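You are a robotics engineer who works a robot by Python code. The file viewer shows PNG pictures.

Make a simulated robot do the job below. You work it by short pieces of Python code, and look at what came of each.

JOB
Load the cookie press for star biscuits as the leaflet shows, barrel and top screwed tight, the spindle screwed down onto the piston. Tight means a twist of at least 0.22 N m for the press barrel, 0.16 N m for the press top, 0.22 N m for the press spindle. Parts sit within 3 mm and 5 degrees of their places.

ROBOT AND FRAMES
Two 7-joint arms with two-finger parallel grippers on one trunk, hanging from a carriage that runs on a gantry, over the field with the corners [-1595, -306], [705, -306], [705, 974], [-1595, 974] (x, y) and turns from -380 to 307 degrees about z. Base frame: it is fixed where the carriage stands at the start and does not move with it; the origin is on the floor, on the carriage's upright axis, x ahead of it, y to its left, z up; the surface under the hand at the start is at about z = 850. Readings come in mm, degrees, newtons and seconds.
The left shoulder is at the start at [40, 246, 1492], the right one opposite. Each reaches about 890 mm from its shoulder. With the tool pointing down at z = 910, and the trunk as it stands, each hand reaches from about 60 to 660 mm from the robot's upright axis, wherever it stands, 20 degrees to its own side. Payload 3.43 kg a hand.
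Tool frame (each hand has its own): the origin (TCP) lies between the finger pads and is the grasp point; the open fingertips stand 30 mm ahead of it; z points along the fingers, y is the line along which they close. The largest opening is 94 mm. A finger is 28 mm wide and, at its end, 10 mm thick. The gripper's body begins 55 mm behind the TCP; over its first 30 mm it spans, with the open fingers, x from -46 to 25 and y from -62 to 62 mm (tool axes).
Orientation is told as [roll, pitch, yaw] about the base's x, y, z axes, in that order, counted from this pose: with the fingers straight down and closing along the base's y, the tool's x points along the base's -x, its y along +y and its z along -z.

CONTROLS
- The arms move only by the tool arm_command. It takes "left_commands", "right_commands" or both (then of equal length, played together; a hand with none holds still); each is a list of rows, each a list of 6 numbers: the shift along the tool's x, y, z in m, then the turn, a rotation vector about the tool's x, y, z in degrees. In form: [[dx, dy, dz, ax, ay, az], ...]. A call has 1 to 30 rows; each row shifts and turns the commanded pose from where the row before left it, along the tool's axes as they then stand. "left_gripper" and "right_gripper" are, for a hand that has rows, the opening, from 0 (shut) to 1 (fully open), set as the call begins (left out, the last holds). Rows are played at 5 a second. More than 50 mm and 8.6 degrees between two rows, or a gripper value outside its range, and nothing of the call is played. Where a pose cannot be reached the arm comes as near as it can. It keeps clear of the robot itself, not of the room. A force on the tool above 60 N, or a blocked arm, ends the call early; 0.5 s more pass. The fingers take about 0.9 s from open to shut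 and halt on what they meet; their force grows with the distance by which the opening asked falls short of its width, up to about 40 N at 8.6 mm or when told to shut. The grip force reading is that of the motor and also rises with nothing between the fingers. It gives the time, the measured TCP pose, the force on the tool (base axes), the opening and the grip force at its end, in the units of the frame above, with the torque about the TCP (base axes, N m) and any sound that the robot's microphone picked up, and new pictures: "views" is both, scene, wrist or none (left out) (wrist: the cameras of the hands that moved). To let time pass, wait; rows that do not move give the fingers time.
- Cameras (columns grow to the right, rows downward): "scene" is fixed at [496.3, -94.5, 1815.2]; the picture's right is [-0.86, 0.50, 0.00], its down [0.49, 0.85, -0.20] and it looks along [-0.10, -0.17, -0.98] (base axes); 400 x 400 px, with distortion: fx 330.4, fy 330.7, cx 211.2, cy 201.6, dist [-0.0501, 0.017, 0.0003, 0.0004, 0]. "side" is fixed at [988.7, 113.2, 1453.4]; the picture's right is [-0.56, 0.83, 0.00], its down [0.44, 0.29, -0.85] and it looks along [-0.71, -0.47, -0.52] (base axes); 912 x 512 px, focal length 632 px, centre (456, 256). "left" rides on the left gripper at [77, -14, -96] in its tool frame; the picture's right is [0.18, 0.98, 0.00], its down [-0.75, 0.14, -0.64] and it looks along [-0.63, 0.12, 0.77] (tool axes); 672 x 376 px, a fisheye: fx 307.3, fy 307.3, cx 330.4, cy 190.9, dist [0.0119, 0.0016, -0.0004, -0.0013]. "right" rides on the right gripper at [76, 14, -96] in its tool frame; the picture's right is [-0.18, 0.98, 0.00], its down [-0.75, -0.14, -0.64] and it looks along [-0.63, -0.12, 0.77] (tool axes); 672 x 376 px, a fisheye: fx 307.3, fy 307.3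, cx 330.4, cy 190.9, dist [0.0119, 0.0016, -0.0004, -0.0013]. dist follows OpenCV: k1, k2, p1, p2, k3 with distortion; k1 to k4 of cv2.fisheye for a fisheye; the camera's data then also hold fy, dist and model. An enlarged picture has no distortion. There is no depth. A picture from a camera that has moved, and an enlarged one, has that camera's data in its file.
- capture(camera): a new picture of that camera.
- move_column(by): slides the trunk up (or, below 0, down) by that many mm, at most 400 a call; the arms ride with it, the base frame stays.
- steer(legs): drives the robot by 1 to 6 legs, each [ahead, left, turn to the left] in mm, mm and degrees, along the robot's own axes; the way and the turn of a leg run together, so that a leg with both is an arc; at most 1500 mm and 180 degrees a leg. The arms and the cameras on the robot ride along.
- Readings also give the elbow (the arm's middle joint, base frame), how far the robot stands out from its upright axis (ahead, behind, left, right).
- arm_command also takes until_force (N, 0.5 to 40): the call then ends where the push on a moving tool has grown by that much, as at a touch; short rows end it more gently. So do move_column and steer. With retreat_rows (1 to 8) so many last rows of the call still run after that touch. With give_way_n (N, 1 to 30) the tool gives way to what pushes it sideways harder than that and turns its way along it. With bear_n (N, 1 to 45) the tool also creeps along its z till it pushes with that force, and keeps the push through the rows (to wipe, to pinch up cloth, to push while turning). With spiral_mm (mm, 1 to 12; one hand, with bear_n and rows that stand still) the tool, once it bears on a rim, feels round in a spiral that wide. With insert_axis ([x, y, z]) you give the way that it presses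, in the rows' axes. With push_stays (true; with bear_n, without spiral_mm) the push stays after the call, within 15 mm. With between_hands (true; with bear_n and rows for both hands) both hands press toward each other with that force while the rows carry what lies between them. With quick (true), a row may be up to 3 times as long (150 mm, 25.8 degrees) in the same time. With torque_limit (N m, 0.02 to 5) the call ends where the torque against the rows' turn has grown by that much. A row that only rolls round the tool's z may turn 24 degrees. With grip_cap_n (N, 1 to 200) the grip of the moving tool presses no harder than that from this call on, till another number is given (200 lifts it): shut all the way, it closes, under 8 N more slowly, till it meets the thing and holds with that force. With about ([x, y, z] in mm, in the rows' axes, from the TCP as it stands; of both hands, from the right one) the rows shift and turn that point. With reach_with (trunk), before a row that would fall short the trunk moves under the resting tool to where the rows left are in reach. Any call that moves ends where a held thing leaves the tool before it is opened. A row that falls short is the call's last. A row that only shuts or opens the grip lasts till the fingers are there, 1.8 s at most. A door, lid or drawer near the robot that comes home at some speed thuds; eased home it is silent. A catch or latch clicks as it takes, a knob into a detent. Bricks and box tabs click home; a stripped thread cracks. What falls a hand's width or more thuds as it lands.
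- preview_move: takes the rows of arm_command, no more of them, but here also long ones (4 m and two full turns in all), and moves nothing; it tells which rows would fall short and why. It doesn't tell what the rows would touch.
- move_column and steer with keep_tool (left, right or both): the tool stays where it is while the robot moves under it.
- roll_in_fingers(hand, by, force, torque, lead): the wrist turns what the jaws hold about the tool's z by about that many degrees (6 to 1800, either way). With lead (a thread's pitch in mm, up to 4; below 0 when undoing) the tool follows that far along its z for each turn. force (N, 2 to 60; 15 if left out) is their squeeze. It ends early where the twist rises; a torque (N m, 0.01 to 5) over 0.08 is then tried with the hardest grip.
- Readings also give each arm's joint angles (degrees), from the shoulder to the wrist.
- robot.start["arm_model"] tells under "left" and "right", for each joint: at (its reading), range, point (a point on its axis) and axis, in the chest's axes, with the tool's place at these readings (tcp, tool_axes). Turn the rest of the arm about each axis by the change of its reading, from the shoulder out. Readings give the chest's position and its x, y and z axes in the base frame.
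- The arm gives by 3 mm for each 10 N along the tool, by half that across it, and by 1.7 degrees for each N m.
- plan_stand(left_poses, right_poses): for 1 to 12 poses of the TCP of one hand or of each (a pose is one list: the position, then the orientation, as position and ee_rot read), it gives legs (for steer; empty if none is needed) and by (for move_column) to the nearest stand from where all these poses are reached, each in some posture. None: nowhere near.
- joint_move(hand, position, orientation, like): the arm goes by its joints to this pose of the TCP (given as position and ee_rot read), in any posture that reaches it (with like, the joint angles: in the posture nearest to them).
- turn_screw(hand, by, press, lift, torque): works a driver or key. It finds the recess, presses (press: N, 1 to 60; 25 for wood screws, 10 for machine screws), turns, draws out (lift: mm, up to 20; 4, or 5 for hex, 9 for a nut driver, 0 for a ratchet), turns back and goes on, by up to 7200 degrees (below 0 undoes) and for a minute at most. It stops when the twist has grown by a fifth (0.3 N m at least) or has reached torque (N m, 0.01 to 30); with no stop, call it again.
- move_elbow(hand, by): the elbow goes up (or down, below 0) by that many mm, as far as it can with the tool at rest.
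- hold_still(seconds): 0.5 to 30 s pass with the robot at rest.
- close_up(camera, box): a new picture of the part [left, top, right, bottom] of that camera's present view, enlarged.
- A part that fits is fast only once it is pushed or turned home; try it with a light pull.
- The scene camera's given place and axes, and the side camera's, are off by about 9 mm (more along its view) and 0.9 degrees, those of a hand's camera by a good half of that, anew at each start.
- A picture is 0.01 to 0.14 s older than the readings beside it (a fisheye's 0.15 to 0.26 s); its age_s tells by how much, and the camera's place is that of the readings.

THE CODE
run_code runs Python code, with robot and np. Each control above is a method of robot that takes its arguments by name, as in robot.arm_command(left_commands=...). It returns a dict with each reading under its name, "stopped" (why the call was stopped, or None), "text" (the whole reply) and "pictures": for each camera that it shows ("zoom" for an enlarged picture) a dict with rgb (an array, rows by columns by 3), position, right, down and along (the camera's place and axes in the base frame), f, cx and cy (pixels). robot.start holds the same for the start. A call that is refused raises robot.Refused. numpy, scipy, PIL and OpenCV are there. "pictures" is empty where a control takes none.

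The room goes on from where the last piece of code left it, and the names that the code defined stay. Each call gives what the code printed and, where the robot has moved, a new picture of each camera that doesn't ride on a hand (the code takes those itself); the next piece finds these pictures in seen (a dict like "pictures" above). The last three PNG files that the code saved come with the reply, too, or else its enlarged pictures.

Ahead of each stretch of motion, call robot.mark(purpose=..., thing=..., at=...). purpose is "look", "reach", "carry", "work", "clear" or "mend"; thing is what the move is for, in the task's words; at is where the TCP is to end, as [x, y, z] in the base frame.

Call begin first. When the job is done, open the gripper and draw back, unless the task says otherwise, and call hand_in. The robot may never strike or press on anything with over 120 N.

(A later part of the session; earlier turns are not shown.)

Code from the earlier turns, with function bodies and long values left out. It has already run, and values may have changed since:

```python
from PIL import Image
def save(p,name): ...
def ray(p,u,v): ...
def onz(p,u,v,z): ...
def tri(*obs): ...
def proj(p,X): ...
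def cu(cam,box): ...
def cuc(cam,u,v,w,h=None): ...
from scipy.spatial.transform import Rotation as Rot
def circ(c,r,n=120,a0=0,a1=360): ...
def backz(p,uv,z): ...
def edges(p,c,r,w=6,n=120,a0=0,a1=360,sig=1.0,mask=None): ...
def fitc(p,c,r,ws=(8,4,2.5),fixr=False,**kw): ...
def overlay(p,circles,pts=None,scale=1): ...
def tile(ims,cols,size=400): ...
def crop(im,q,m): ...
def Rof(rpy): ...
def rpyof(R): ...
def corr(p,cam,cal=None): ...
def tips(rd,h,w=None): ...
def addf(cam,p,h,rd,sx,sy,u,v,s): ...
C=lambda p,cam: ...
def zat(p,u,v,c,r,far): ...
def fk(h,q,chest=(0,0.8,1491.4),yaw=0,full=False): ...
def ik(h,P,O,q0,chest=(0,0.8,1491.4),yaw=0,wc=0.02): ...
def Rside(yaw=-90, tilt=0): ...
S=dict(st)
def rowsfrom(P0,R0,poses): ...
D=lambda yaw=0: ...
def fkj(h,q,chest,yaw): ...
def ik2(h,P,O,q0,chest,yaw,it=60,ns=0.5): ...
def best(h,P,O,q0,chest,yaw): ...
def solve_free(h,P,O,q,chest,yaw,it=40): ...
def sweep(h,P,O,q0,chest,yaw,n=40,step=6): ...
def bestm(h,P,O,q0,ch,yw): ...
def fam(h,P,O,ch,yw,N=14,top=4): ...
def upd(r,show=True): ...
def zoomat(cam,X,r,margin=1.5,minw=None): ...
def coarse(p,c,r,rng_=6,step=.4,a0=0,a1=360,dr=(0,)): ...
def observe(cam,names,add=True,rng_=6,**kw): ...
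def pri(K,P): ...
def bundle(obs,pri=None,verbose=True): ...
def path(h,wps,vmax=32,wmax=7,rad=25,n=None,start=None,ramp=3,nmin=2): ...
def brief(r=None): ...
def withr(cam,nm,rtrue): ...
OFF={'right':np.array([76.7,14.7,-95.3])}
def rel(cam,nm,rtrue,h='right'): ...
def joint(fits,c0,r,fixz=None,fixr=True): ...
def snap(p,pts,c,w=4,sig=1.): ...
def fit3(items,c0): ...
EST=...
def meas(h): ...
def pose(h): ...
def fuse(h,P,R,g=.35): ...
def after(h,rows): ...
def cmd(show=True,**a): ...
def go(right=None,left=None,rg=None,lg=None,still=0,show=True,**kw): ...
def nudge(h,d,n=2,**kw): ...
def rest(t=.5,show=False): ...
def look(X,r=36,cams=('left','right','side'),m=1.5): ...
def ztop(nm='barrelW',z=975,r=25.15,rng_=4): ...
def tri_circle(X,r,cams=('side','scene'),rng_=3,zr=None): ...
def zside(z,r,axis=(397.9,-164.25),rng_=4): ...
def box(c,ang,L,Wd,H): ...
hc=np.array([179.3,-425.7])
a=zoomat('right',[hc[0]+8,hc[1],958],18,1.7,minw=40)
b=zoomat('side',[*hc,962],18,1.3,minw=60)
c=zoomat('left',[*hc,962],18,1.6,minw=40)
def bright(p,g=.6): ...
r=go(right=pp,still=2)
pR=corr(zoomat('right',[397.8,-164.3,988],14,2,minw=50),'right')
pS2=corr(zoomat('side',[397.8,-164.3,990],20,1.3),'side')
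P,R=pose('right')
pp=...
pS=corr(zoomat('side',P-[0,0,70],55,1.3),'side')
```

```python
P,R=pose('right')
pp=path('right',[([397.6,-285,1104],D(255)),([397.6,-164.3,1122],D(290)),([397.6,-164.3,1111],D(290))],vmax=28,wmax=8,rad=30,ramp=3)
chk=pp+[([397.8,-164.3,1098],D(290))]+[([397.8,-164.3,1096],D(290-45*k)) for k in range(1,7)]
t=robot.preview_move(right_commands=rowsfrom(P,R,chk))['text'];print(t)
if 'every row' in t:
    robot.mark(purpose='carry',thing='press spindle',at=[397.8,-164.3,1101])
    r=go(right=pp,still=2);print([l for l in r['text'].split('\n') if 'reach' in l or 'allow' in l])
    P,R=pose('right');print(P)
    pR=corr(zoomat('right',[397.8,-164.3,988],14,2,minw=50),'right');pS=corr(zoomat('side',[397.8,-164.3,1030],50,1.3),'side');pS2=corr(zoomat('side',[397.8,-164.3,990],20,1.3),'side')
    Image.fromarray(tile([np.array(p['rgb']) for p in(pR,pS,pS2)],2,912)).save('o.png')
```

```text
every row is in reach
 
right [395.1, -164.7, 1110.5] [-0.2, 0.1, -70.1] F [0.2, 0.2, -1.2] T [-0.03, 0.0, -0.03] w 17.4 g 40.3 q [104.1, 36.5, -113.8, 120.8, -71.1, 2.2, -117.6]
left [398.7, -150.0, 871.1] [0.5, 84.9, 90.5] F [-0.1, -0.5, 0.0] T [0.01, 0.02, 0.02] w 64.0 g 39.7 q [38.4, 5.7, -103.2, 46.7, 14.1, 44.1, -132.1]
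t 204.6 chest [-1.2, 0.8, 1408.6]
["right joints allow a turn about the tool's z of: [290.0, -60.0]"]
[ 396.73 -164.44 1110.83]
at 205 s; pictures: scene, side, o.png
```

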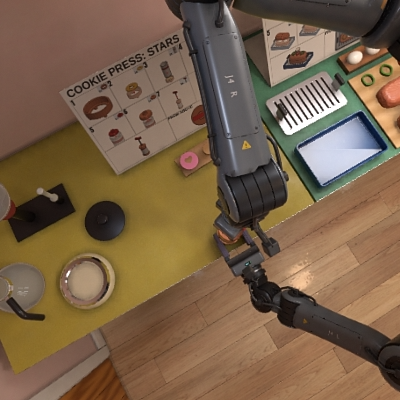

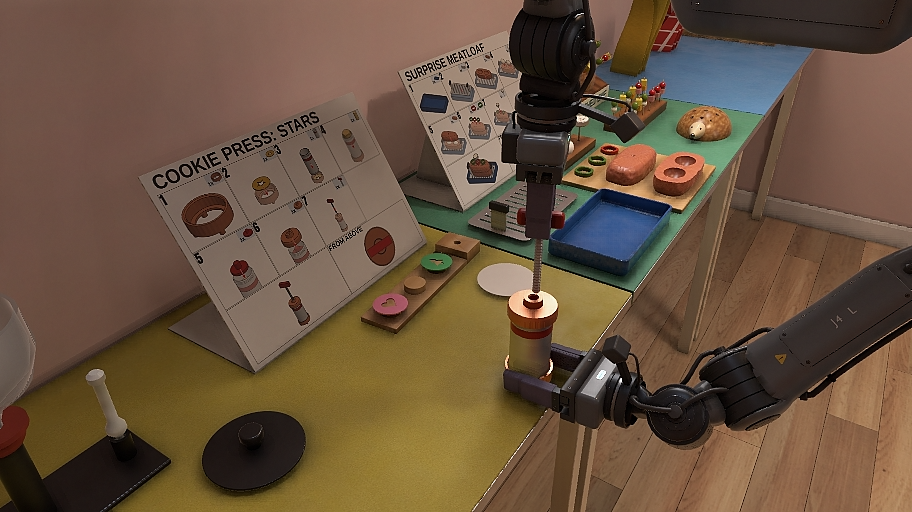

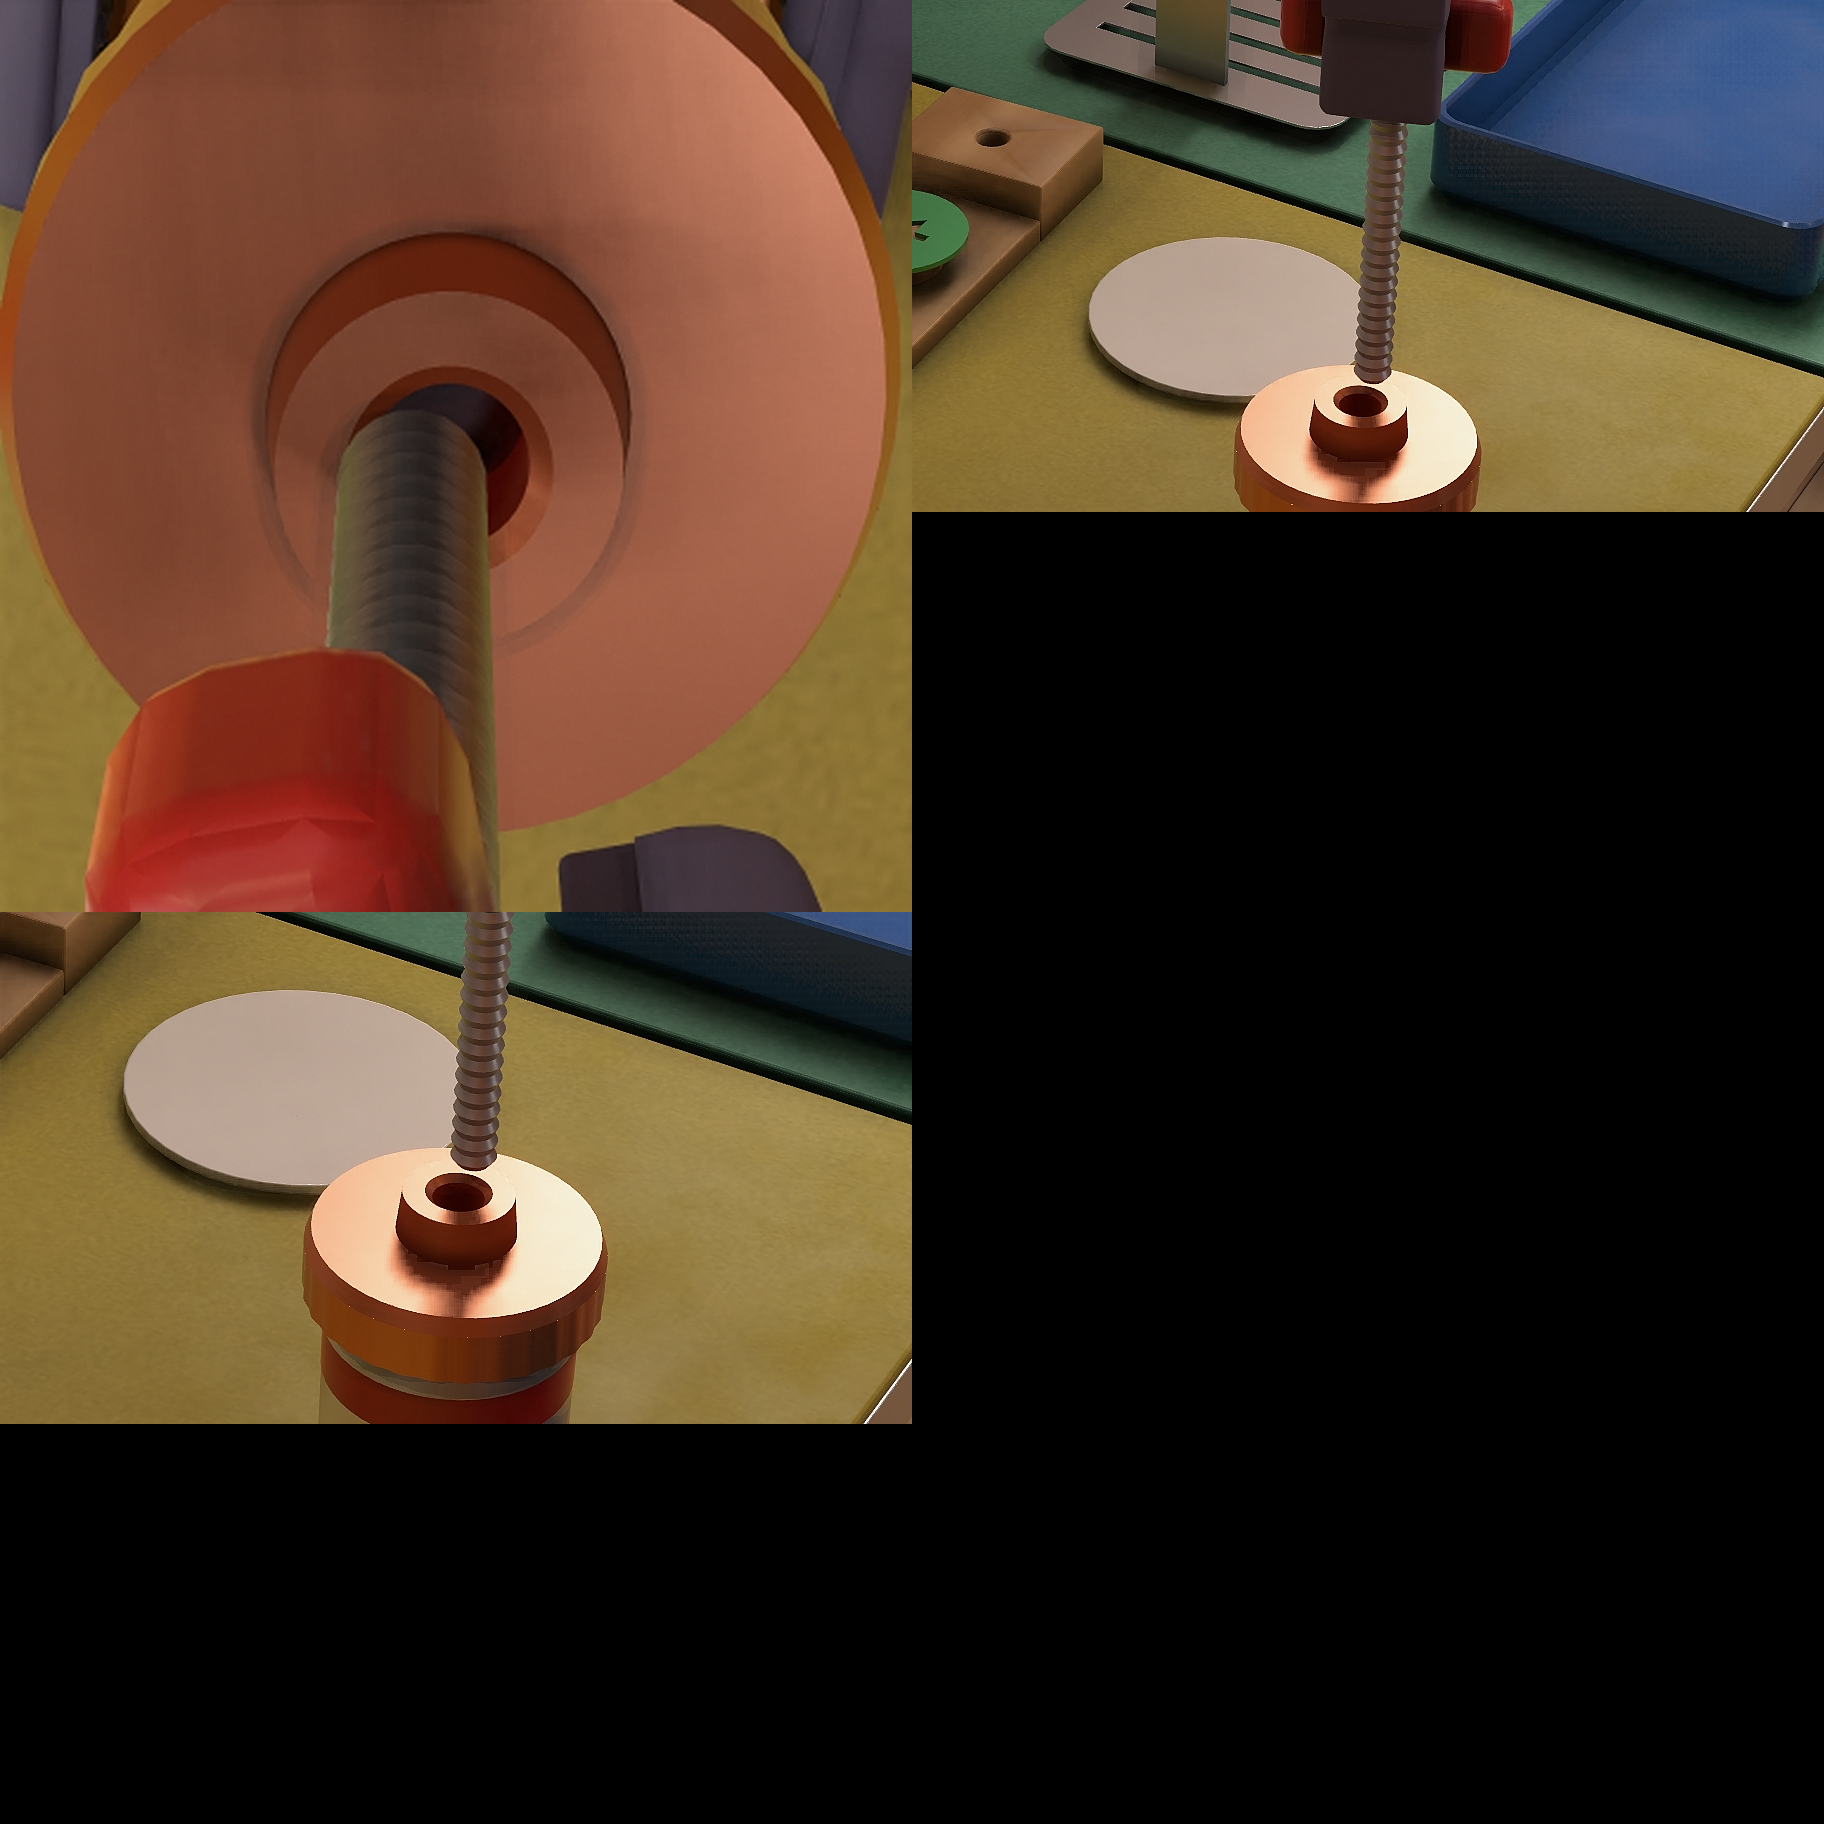

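```python
P,R=pose('right')
Pc=np.array(robot.capture(camera='right')['pictures']['right']['position'])-R@OFF['right']
# hole and top face in both cameras
c,r_=coarse(pR,[397.8,-164.3,974],31,4,.3,a0=20,a1=200);c,r_,E,m=fitc(pR,c,31,ws=(4,2),a0=0,a1=220);topR=fit3([(pR,E,0,31.0)],c)[0];print('top face, right cam',topR,'rel tool',R.T@(topR-Pc),m)
c,r_=coarse(pS2,[397.8,-164.3,974],31,3,.3);topS,r_,E,m=fitc(pS2,c,31,ws=(3,2));print('top face side',topS,r_)
k=672/912
print('tip right cam, tool frame',[R.T@(onz(pR,413*k,(410)*k,Pc[2]-dz)-Pc) for dz in(117,119)])
for v in(470,560,640):
    im=np.array(pR['rgb']).astype(float)
print('hole right',R.T@(onz(pR,450*k,468*k,topR[2]+10)-Pc))
# side camera: shaft centre and finger centre as offsets across the view
def across(p,u,v,X0):
    o,d=ray(p,u,v);h=(np.array(X0)-o)[:2];h/=np.linalg.norm(h);t=((np.array(X0)-o)[:2]@h)/(d[:2]@h);X=o+t*d;return (X-X0)[:2]@np.array([h[1],-h[0]]),X[2]
A=np.array([*topS[:2],0])
for u,v in[(1388-912,130),(1381.5-912,235),(1373-912,370)]: print('shaft',across(pS,u,v,A))
print('tip',across(pS2,474,1171-912,A))
for u,v in[(1320.5-912,85),(1442-912,95)]:
    o,d=ray(pS,u,v);n=R[:,1];t=((P+R[:,1]*17-o)@n)/(d@n);X=o+t*d;print('finger edge',R.T@(X-P))
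Image.fromarray(overlay(pS,[],proj(pS,np.array([P+R@[sx*14,y,z] for sx in(1,-1) for y in(10,19) for z in(10,20,30)]+[P+R@[0,0,z] for z in range(30,125,10)])),2)).save('o.png')
```

```text
top face, right cam [ 397.2  -164.45  974.74] rel tool [ -0.56   2.45 134.62] 0.020967147856605806
top face side [ 397.92 -164.41  974.  ] 30.99399627139885
tip right cam, tool frame [array([  6.45,   1.29, 117.  ]), array([  5.83,   1.17, 119.  ])]
hole right [ -0.21   2.63 124.62]
shaft (np.float64(2.2597380090034327), np.float64(1066.4319020263258))
shaft (np.float64(2.4841283153462395), np.float64(1035.6414804067113))
shaft (np.float64(2.750234712770819), np.float64(994.0707006206701))
tip (np.float64(2.9853688149647177), np.float64(989.62272208483))
finger edge [-13.61  17.    24.66]
finger edge [15.6  17.   23.75]
at 205 s; pictures: o.png
```

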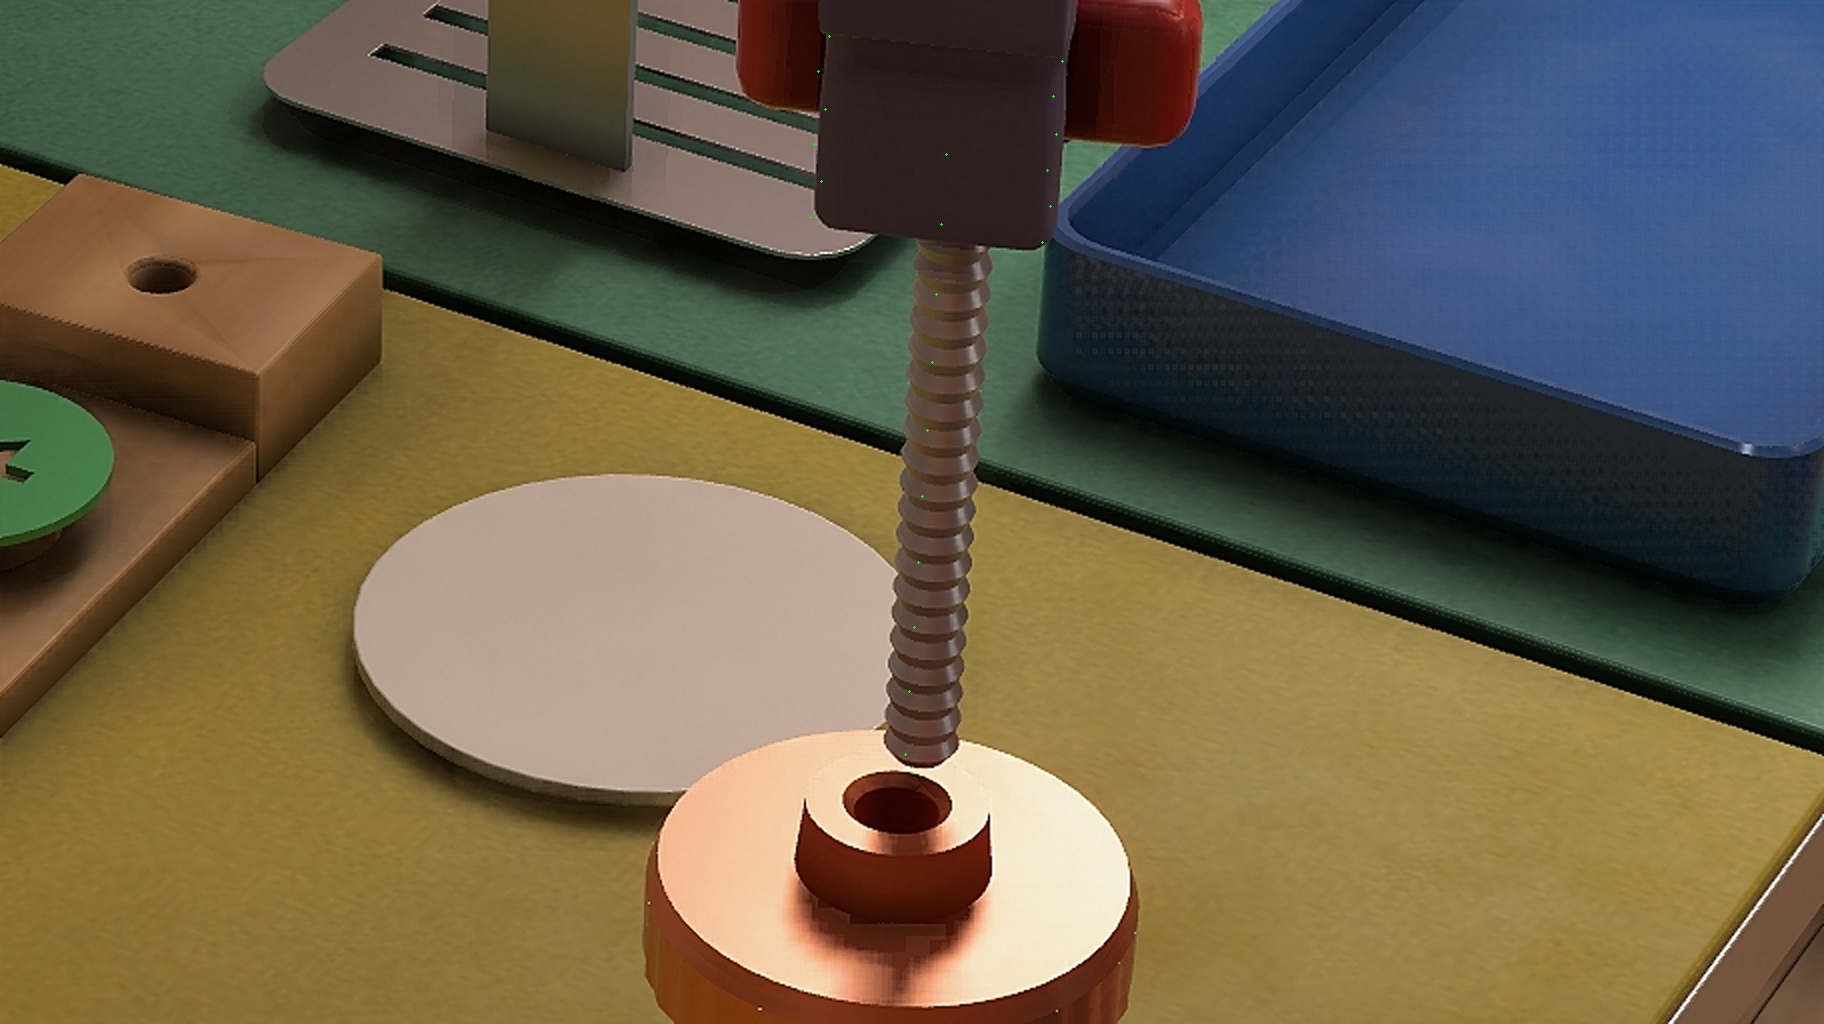

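```python
rows=[[-.0012,.00115,.0012,0,0,0]]*2+[[0,0,.0018,0,0,0]]*11
r=cmd(right_commands=rows,until_force=4)
pR=corr(zoomat('right',[397.8,-164.3,988],14,2,minw=50),'right');pS=corr(zoomat('side',[397.8,-164.3,1040],62,1.3),'side')
Image.fromarray(tile([np.array(p['rgb']) for p in(pR,pS)],2,912)).save('o.png')
```

```text
stopped in row 9 (right hand): the force on the tool changed by as much as was asked; the commanded pose now lies on the row's line, as far along as the tool got STOP stopped in row 9 (right hand): the force on the tool changed by as much as was asked; the commanded pose now lies on the row's line, as far along as the tool got
right [398.3, -165.9, 1097.5] [-0.2, -0.1, -70.1] F [0.2, 0.9, 0.9] T [-0.08, -0.05, -0.01] w 17.4 g 40.2 q [102.8, 36.2, -114.5, 119.5, -70.5, 1.0, -118.6]
left [398.8, -150.0, 871.2] [1.5, 84.9, 91.6] F [1.1, -0.4, 0.4] T [-0.01, 0.06, 0.04] w 64.0 g 40.2 q [38.4, 5.7, -103.2, 46.8, 14.0, 44.1, -132.1]
t 206.9 chest [-1.2, 0.8, 1408.5]
at 207 s; pictures: scene, side, o.png
```

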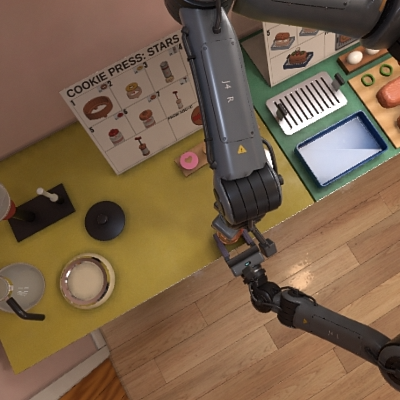

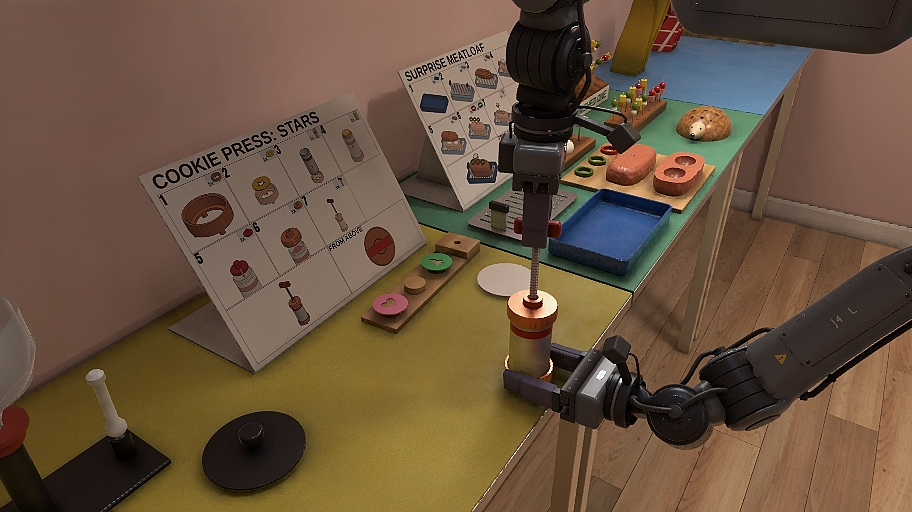

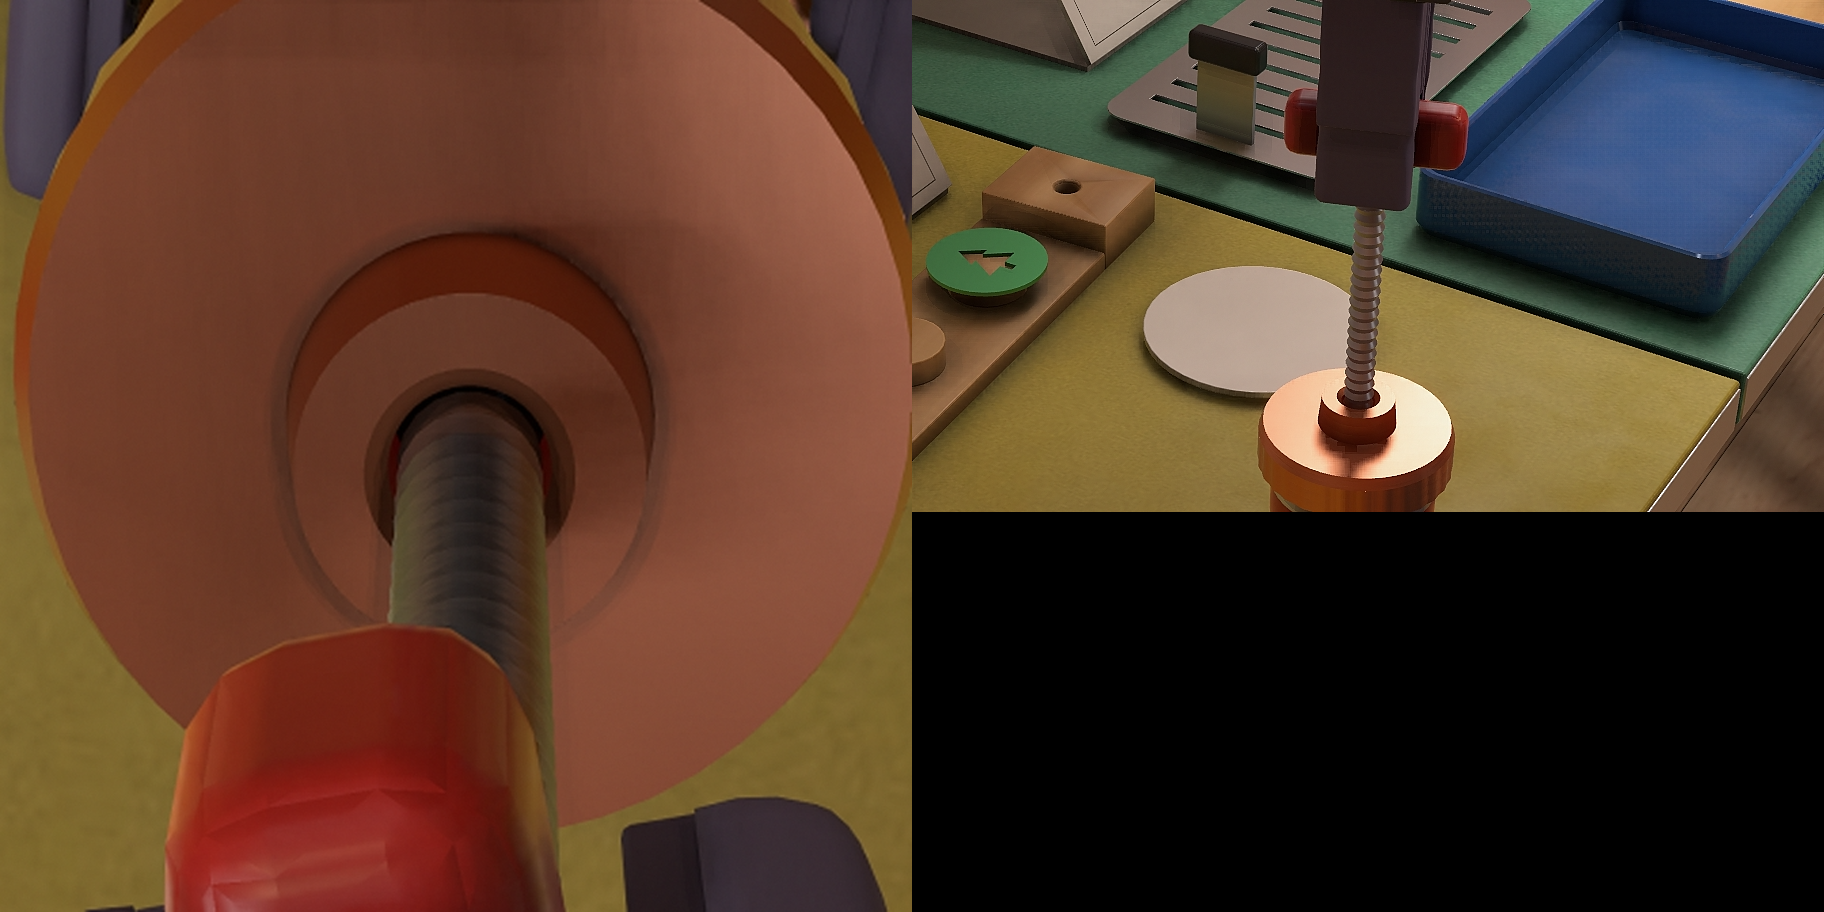

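```python
robot.mark(purpose='work',thing='press spindle',at=[397.9,-164.4,1088])
def after_about(h,rows,ab):
    P,R=EST[h];Q=P+R@np.array(ab)
    for x in rows: Q=Q+R@np.array(x[:3])*1000;R=R@Rot.from_rotvec(np.radians(x[3:])).as_matrix()
    return Q-R@np.array(ab),R
def turn(rows,ab=None,**kw):
    e=after_about('right',rows,ab or [0,0,0])
    if ab: kw['about']=ab
    r=upd(robot.arm_command(right_commands=rows,**kw),False)
    short=any('out of reach' in l for l in r['text'].split('\n'))
    if r.get('stopped') or short: EST['right']=meas('right')
    else: fuse('right',*e)
    brief(r);print([l for l in r['text'].split('\n') if any(w in l for w in('reach','allow','sound','heard','mean'))]);return r
rows=[[0,0,8.5/360*.004+(.0002 if i<3 else 0),0,0,8.5] for i in range(30)]
r=turn(rows,[1.0,0.2,0],torque_limit=0.2)
pS=corr(zoomat('side',[397.8,-164.3,1040],62,1.3),'side');save(pS,'o.png')
```

```text
right [400.0, -164.6, 1095.0] [0.2, 0.1, 34.8] F [-0.7, 0.8, 3.1] T [-0.03, 0.06, 0.03] w 17.4 g 40.0 q [101.4, 36.2, -113.8, 118.9, -70.7, 0.2, 136.0]
left [399.0, -150.0, 871.1] [2.6, 85.0, 92.5] F [1.9, 0.0, -0.5] T [0.03, 0.1, 0.0] w 64.0 g 40.6 q [38.1, 5.2, -103.1, 45.7, 14.0, 44.7, -132.1]
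t 213.3 chest [-0.6, 1.0, 1411.8]
["right joints allow a turn about the tool's z of: [30.0, -310.0]"]
at 213 s; pictures: scene, side, o.png
```

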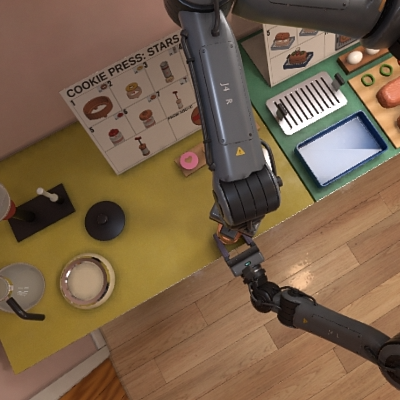

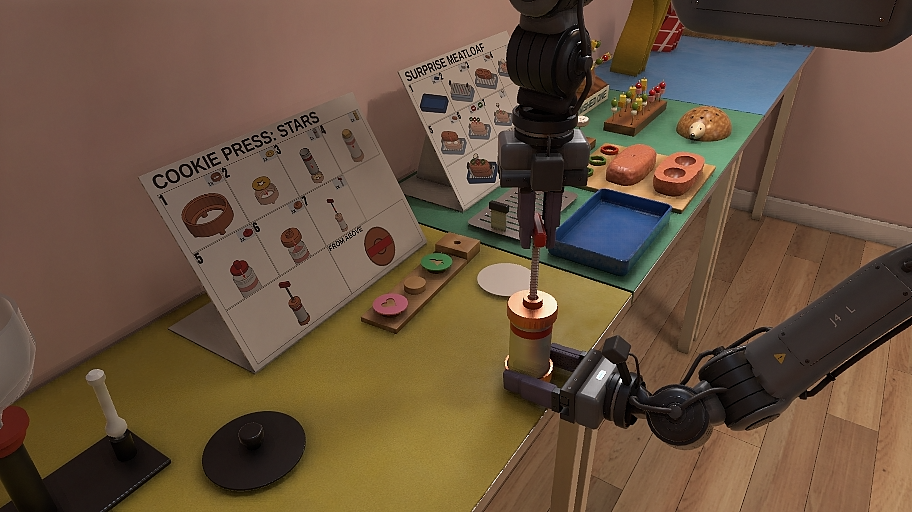

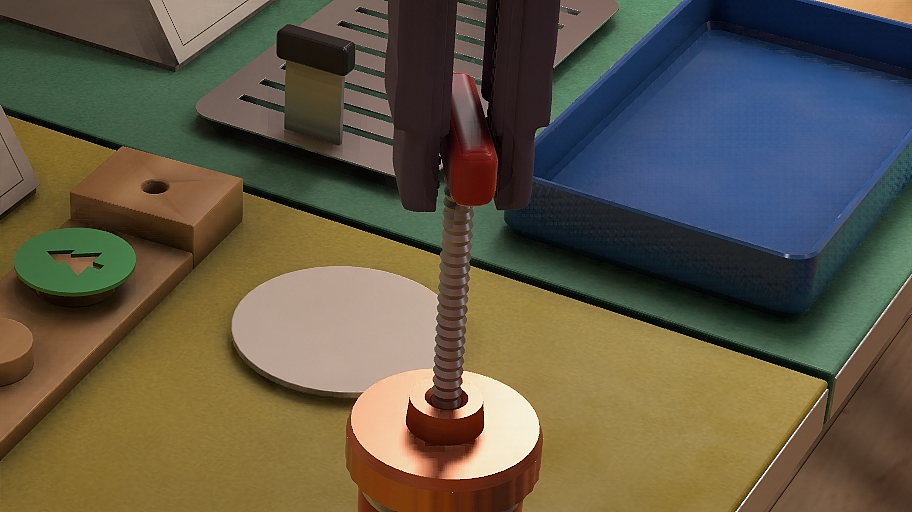

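```python
def windback(shift=None):
    rows=[[0.]*6]*2
    if shift is not None: rows=rows+[[*shift,0,0,0]]
    rows=rows+[[0,0,0,0,0,-a] for a in(12,22,24,24,24,24,22,18,10)]
    r=turn(rows,right_gripper=0.8);return r
def regrip():
    return turn([[0.]*6]*3,right_gripper=0.)
def stroke(angles,lim):
    rows=[[0,0,a/360*.004,0,0,a] for a in angles]
    try: return turn(rows,torque_limit=lim)
    except robot.Refused as e:
        print('refused',e);return turn(rows,torque_limit=lim,quick=True)
r=windback([.0008,.0002,-.0008])
pS=corr(zoomat('side',[397.8,-164.3,1040],62,1.3),'side');P,R=pose('right');print(P)
pR=corr(zoomat('right',[397.8,-164.3,1060],36,1.5),'right')
Pc=np.array(robot.capture(camera='right')['pictures']['right']['position'])-R@OFF['right']
B=box(Pc+[0,0,-4],rpyof(R)[2],56,14,18)
Image.fromarray(tile([overlay(pR,[],proj(pR,B),1.5),np.array(pS['rgb'])],2,912)).save('o.png')
```

```text
right [399.6, -163.8, 1095.5] [0.0, -0.1, -144.8] F [-0.8, 0.0, -0.1] T [0.04, -0.02, 0.03] w 75.0 g 0.1 q [112.7, 31.0, -128.0, 120.5, -58.5, 4.5, -41.0]
left [398.7, -149.9, 871.1] [0.0, 85.0, 90.0] F [-0.3, -0.4, 0.1] T [-0.07, -0.01, -0.01] w 64.0 g 40.0 q [38.4, 5.7, -103.2, 46.8, 14.1, 44.1, -132.2]
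t 217.2 chest [-0.6, 0.5, 1407.3]
["right joints allow a turn about the tool's z of: [210.0, -130.0]"]
[ 398.97 -164.47 1095.3 ]
at 217 s; pictures: scene, side, o.png
```

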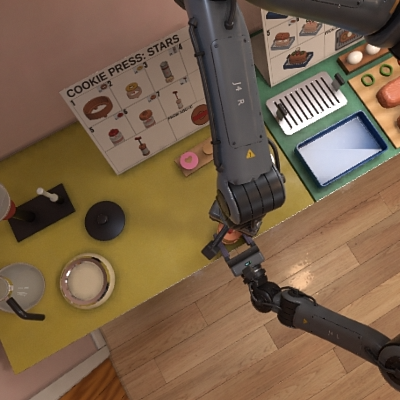

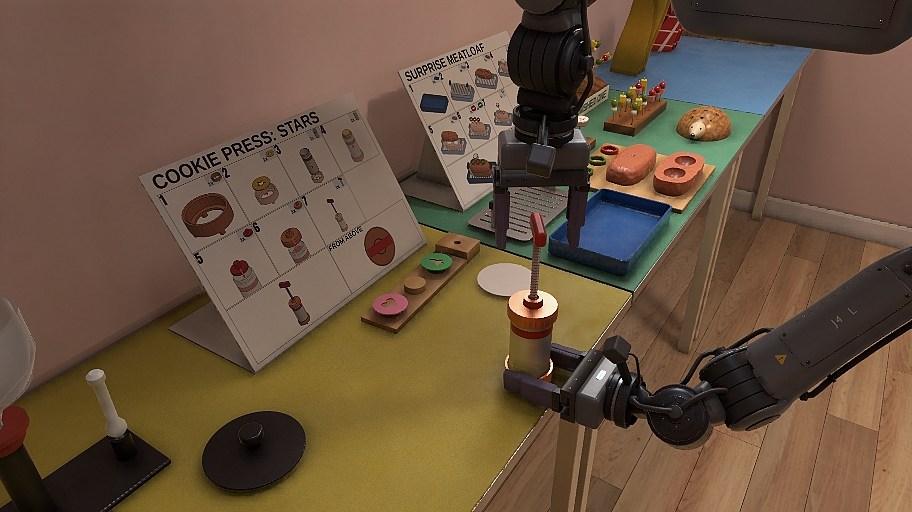

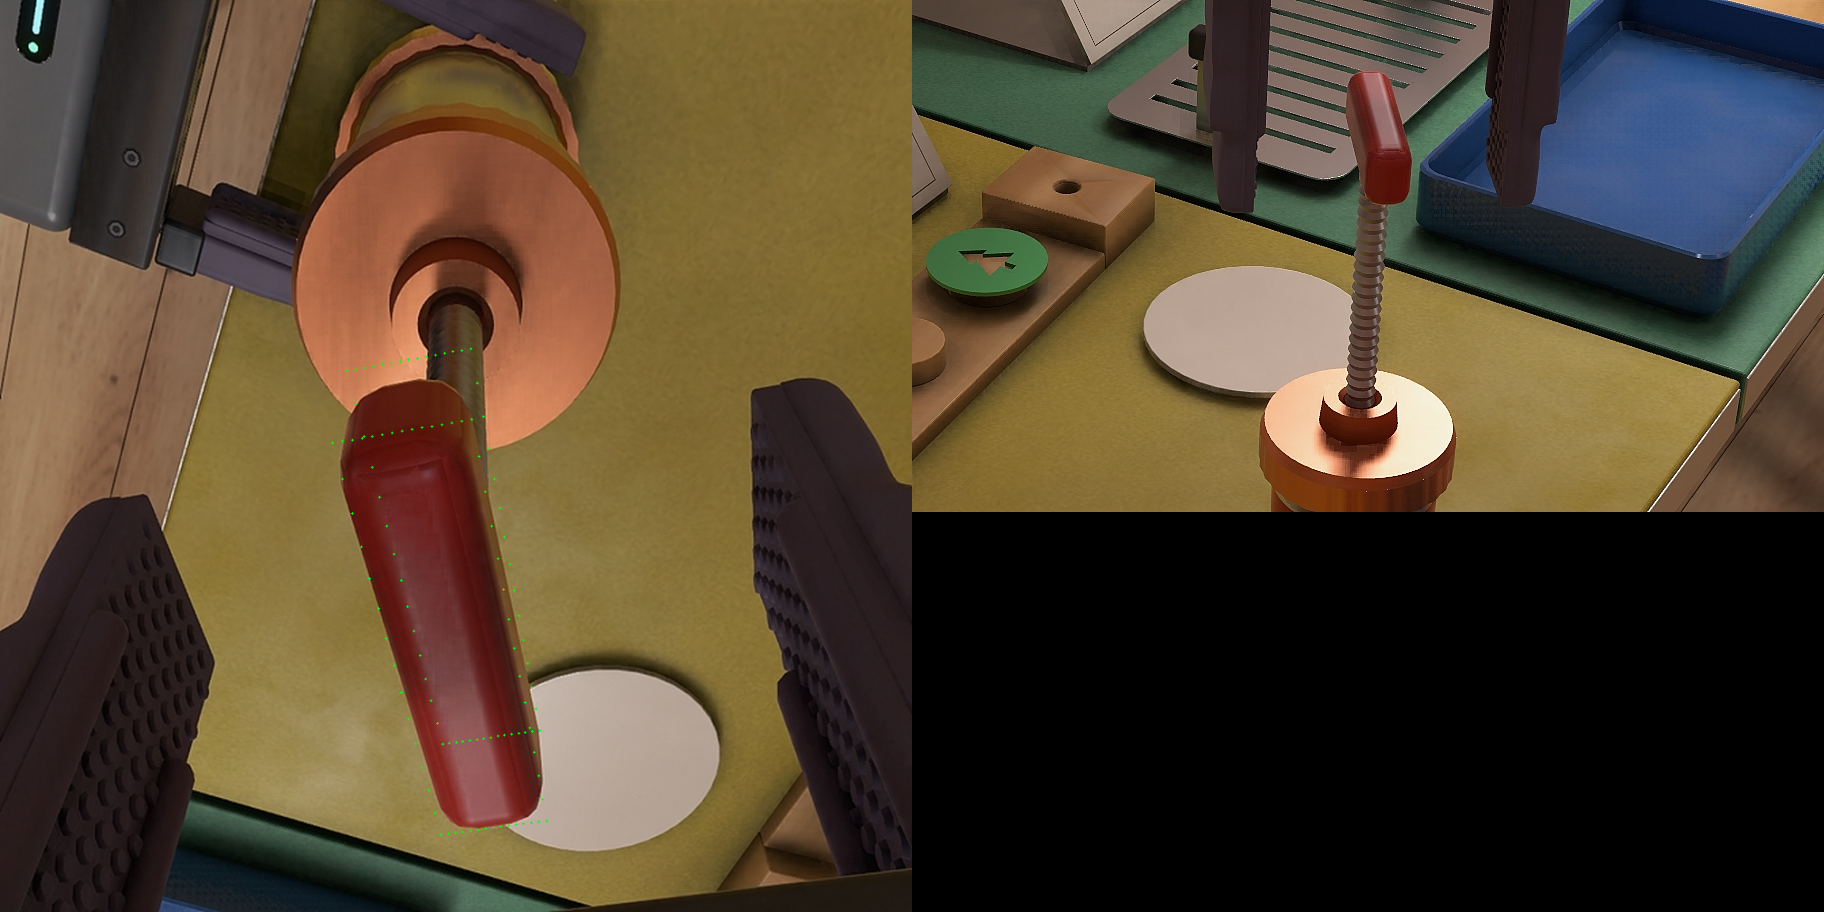

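```python
def axis_rel():
    P,R=pose('right')
    p=corr(zoomat('right',[397.9,-164.3,974],33,1.4),'right');Pc=np.array(p['position'])-(corr(robot.capture(camera='right')['pictures']['right'],'right')['position']-robot.capture(camera='right')['pictures']['right']['position'])-R@OFF['right']
    yaw=rpyof(R)[2]
    c,r_=coarse(p,[397.9,-164.3,974],31,4,.3,a0=yaw+180-120,a1=yaw+180+100);c,r_,E,m=fitc(p,c,31,ws=(4,2),a0=yaw+180-120,a1=yaw+180+100);t=fit3([(p,E,0,31.0)],c)[0]
    return R.T@(t-Pc),t,m
print(axis_rel())
def shaft_side():
    p=corr(zoomat('side',[397.8,-164.3,1030],50,1.3),'side');return p
p=shaft_side();P,R=pose('right')
im=np.array(p['rgb']).astype(float)
Image.fromarray(overlay(p,[([397.92,-164.41,974],31),([397.92,-164.41,1000],5),([397.92,-164.41,1030],5),([397.92,-164.41,1060],5)],proj(p,np.array([P+R@[sx*14,y,30] for sx in(1,-1) for y in(38.6,-38.6)])),2)).save('o.png')
```

```text
(array([ -0.57,  -0.45, 119.99]), array([ 397.15, -163.6 ,  974.3 ]), 0.003498953033124863)
at 217 s; pictures: o.png
```

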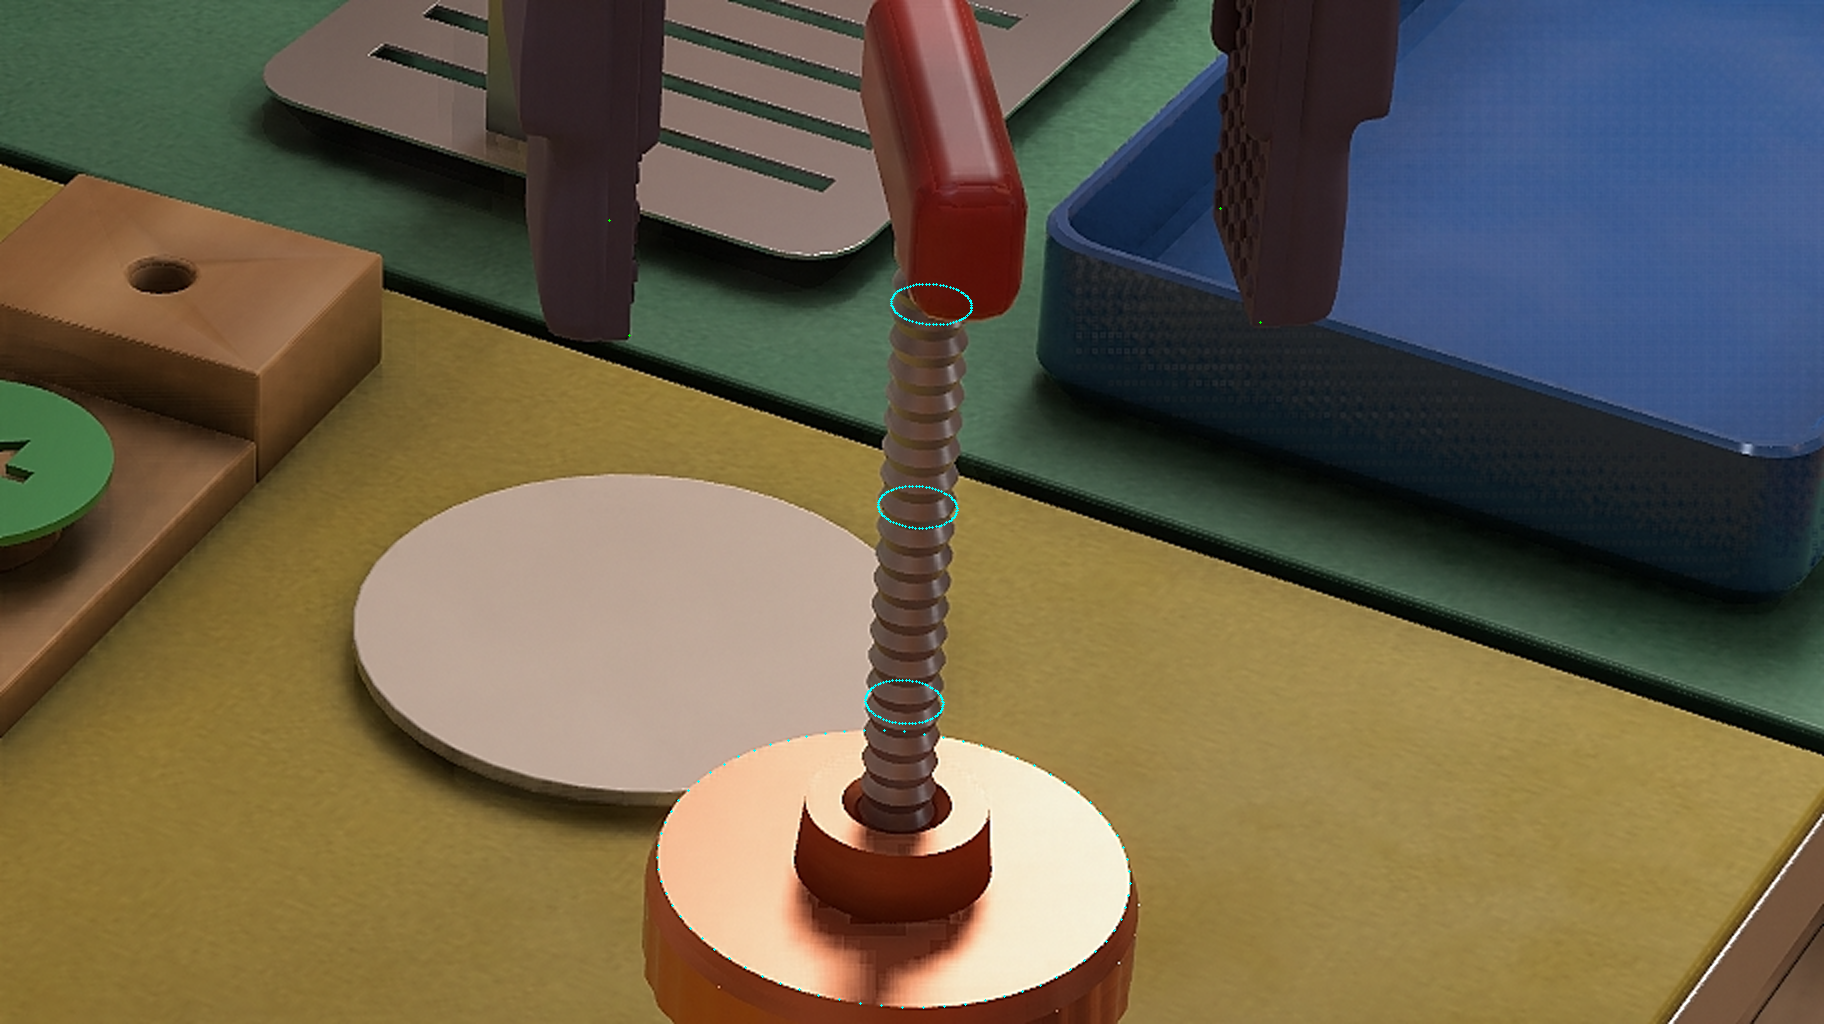

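```python
r=turn([[-.001,-.0002,0,0,0,0]]+[[0.]*6]*4,right_gripper=0.)
if S['right_gripper_force']>30:
    r=stroke([8,14,18,20,20,20,20,20,18,14,8],0.18)
```

```text
right [397.9, -165.1, 1095.2] [0.0, -0.1, -144.8] F [0.9, 0.6, 0.4] T [0.02, -0.02, -0.01] w 17.6 g 39.4 q [112.7, 31.1, -127.9, 120.7, -58.5, 4.4, -40.9]
left [398.7, -150.0, 871.1] [0.5, 84.9, 90.5] F [0.5, 1.0, -0.1] T [-0.06, -0.04, 0.04] w 64.0 g 40.0 q [38.5, 5.7, -103.2, 46.8, 14.1, 44.1, -132.1]
t 218.3 chest [-0.6, 0.5, 1407.3]
['left_mean force: [0.44, -0.16, -0.11]', 'right_mean force: [-0.16, 0.21, 0.02]', "right joints allow a turn about the tool's z of: [210.0, -130.0]"]
 
right [398.8, -165.5, 1093.2] [0.2, -0.2, 35.1] F [-0.3, 1.5, -0.1] T [0.06, -0.01, 0.02] w 17.6 g 40.2 q [101.0, 36.8, -113.4, 119.5, -70.9, -0.4, 135.8]
left [398.7, -150.2, 871.2] [-0.1, 84.8, 89.8] F [0.7, -0.1, -0.2] T [0.08, -0.04, -0.02] w 64.0 g 39.6 q [38.4, 5.6, -103.3, 46.6, 14.0, 44.1, -132.2]
t 221.1 chest [0.3, -0.4, 1409.6]
["right joints allow a turn about the tool's z of: [30.0, -310.0]"]
at 221 s; pictures: scene, side
```

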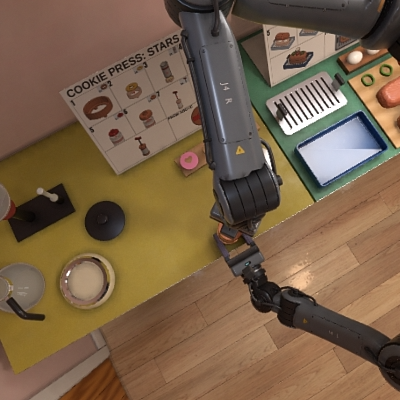

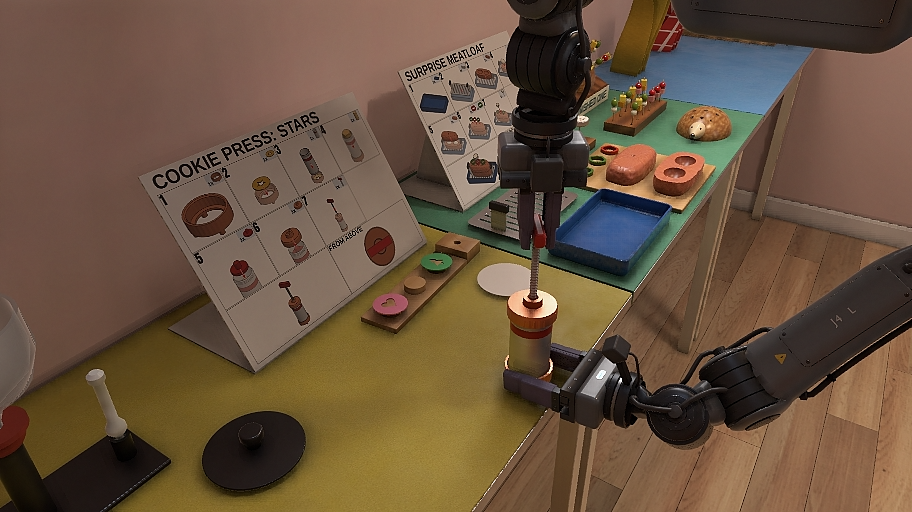

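```python
r=windback()
r=turn([[0.]*6]*4,right_gripper=0.)
if S['right_gripper_force']>30:
    r=stroke([8,14,18,20,20,20,20,18,16,12,8,6],0.15)
p=shaft_side();save(p,'o.png')
```

```text
right [398.6, -165.0, 1093.0] [-0.2, 0.1, -144.6] F [0.2, -0.2, 0.4] T [-0.02, 0.0, 0.03] w 74.9 g 0.1 q [112.9, 31.1, -128.2, 120.8, -58.1, 4.4, -41.0]
left [398.6, -150.1, 871.1] [0.0, 85.0, 90.0] F [0.3, -0.2, -0.4] T [-0.03, -0.04, 0.0] w 64.0 g 39.8 q [38.6, 6.1, -103.3, 47.6, 14.1, 43.7, -132.1]
t 224.5 chest [-0.8, 0.1, 1406.4]
["right joints allow a turn about the tool's z of: [210.0, -130.0]"]
 
right [398.6, -165.0, 1093.0] [-0.2, -0.1, -145.1] F [0.1, 0.3, -0.4] T [-0.01, -0.04, 0.0] w 17.5 g 40.7 q [112.9, 31.1, -128.2, 120.8, -58.2, 4.4, -40.7]
left [398.7, -150.1, 871.1] [0.4, 84.9, 90.4] F [-0.6, 0.0, 1.0] T [-0.07, -0.03, -0.01] w 64.0 g 39.8 q [38.7, 6.1, -103.3, 47.6, 14.1, 43.6, -132.1]
t 226.5 chest [-0.8, 0.2, 1406.4]
['left_mean force: [0.3, -0.14, 0.03]', 'right_mean force: [-0.31, 0.01, 0.1]', "right joints allow a turn about the tool's z of: [210.0, -130.0]"]
 
right [398.7, -163.6, 1089.2] [0.1, 0.0, 35.1] F [0.4, 1.2, 0.6] T [0.01, -0.03, 0.06] w 17.5 g 40.2 q [100.1, 36.6, -112.9, 119.0, -71.3, -0.9, 135.6]
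left [398.5, -150.0, 871.1] [0.1, 85.0, 90.0] F [-1.2, -1.1, -0.1] T [-0.07, -0.01, -0.09] w 64.0 g 40.2 q [38.2, 5.2, -103.2, 45.8, 14.1, 44.7, -132.2]
t 229.3 chest [0.2, 0.4, 1410.2]
["right joints allow a turn about the tool's z of: [40.0, -310.0]"]
at 229 s; pictures: scene, side, o.png
```

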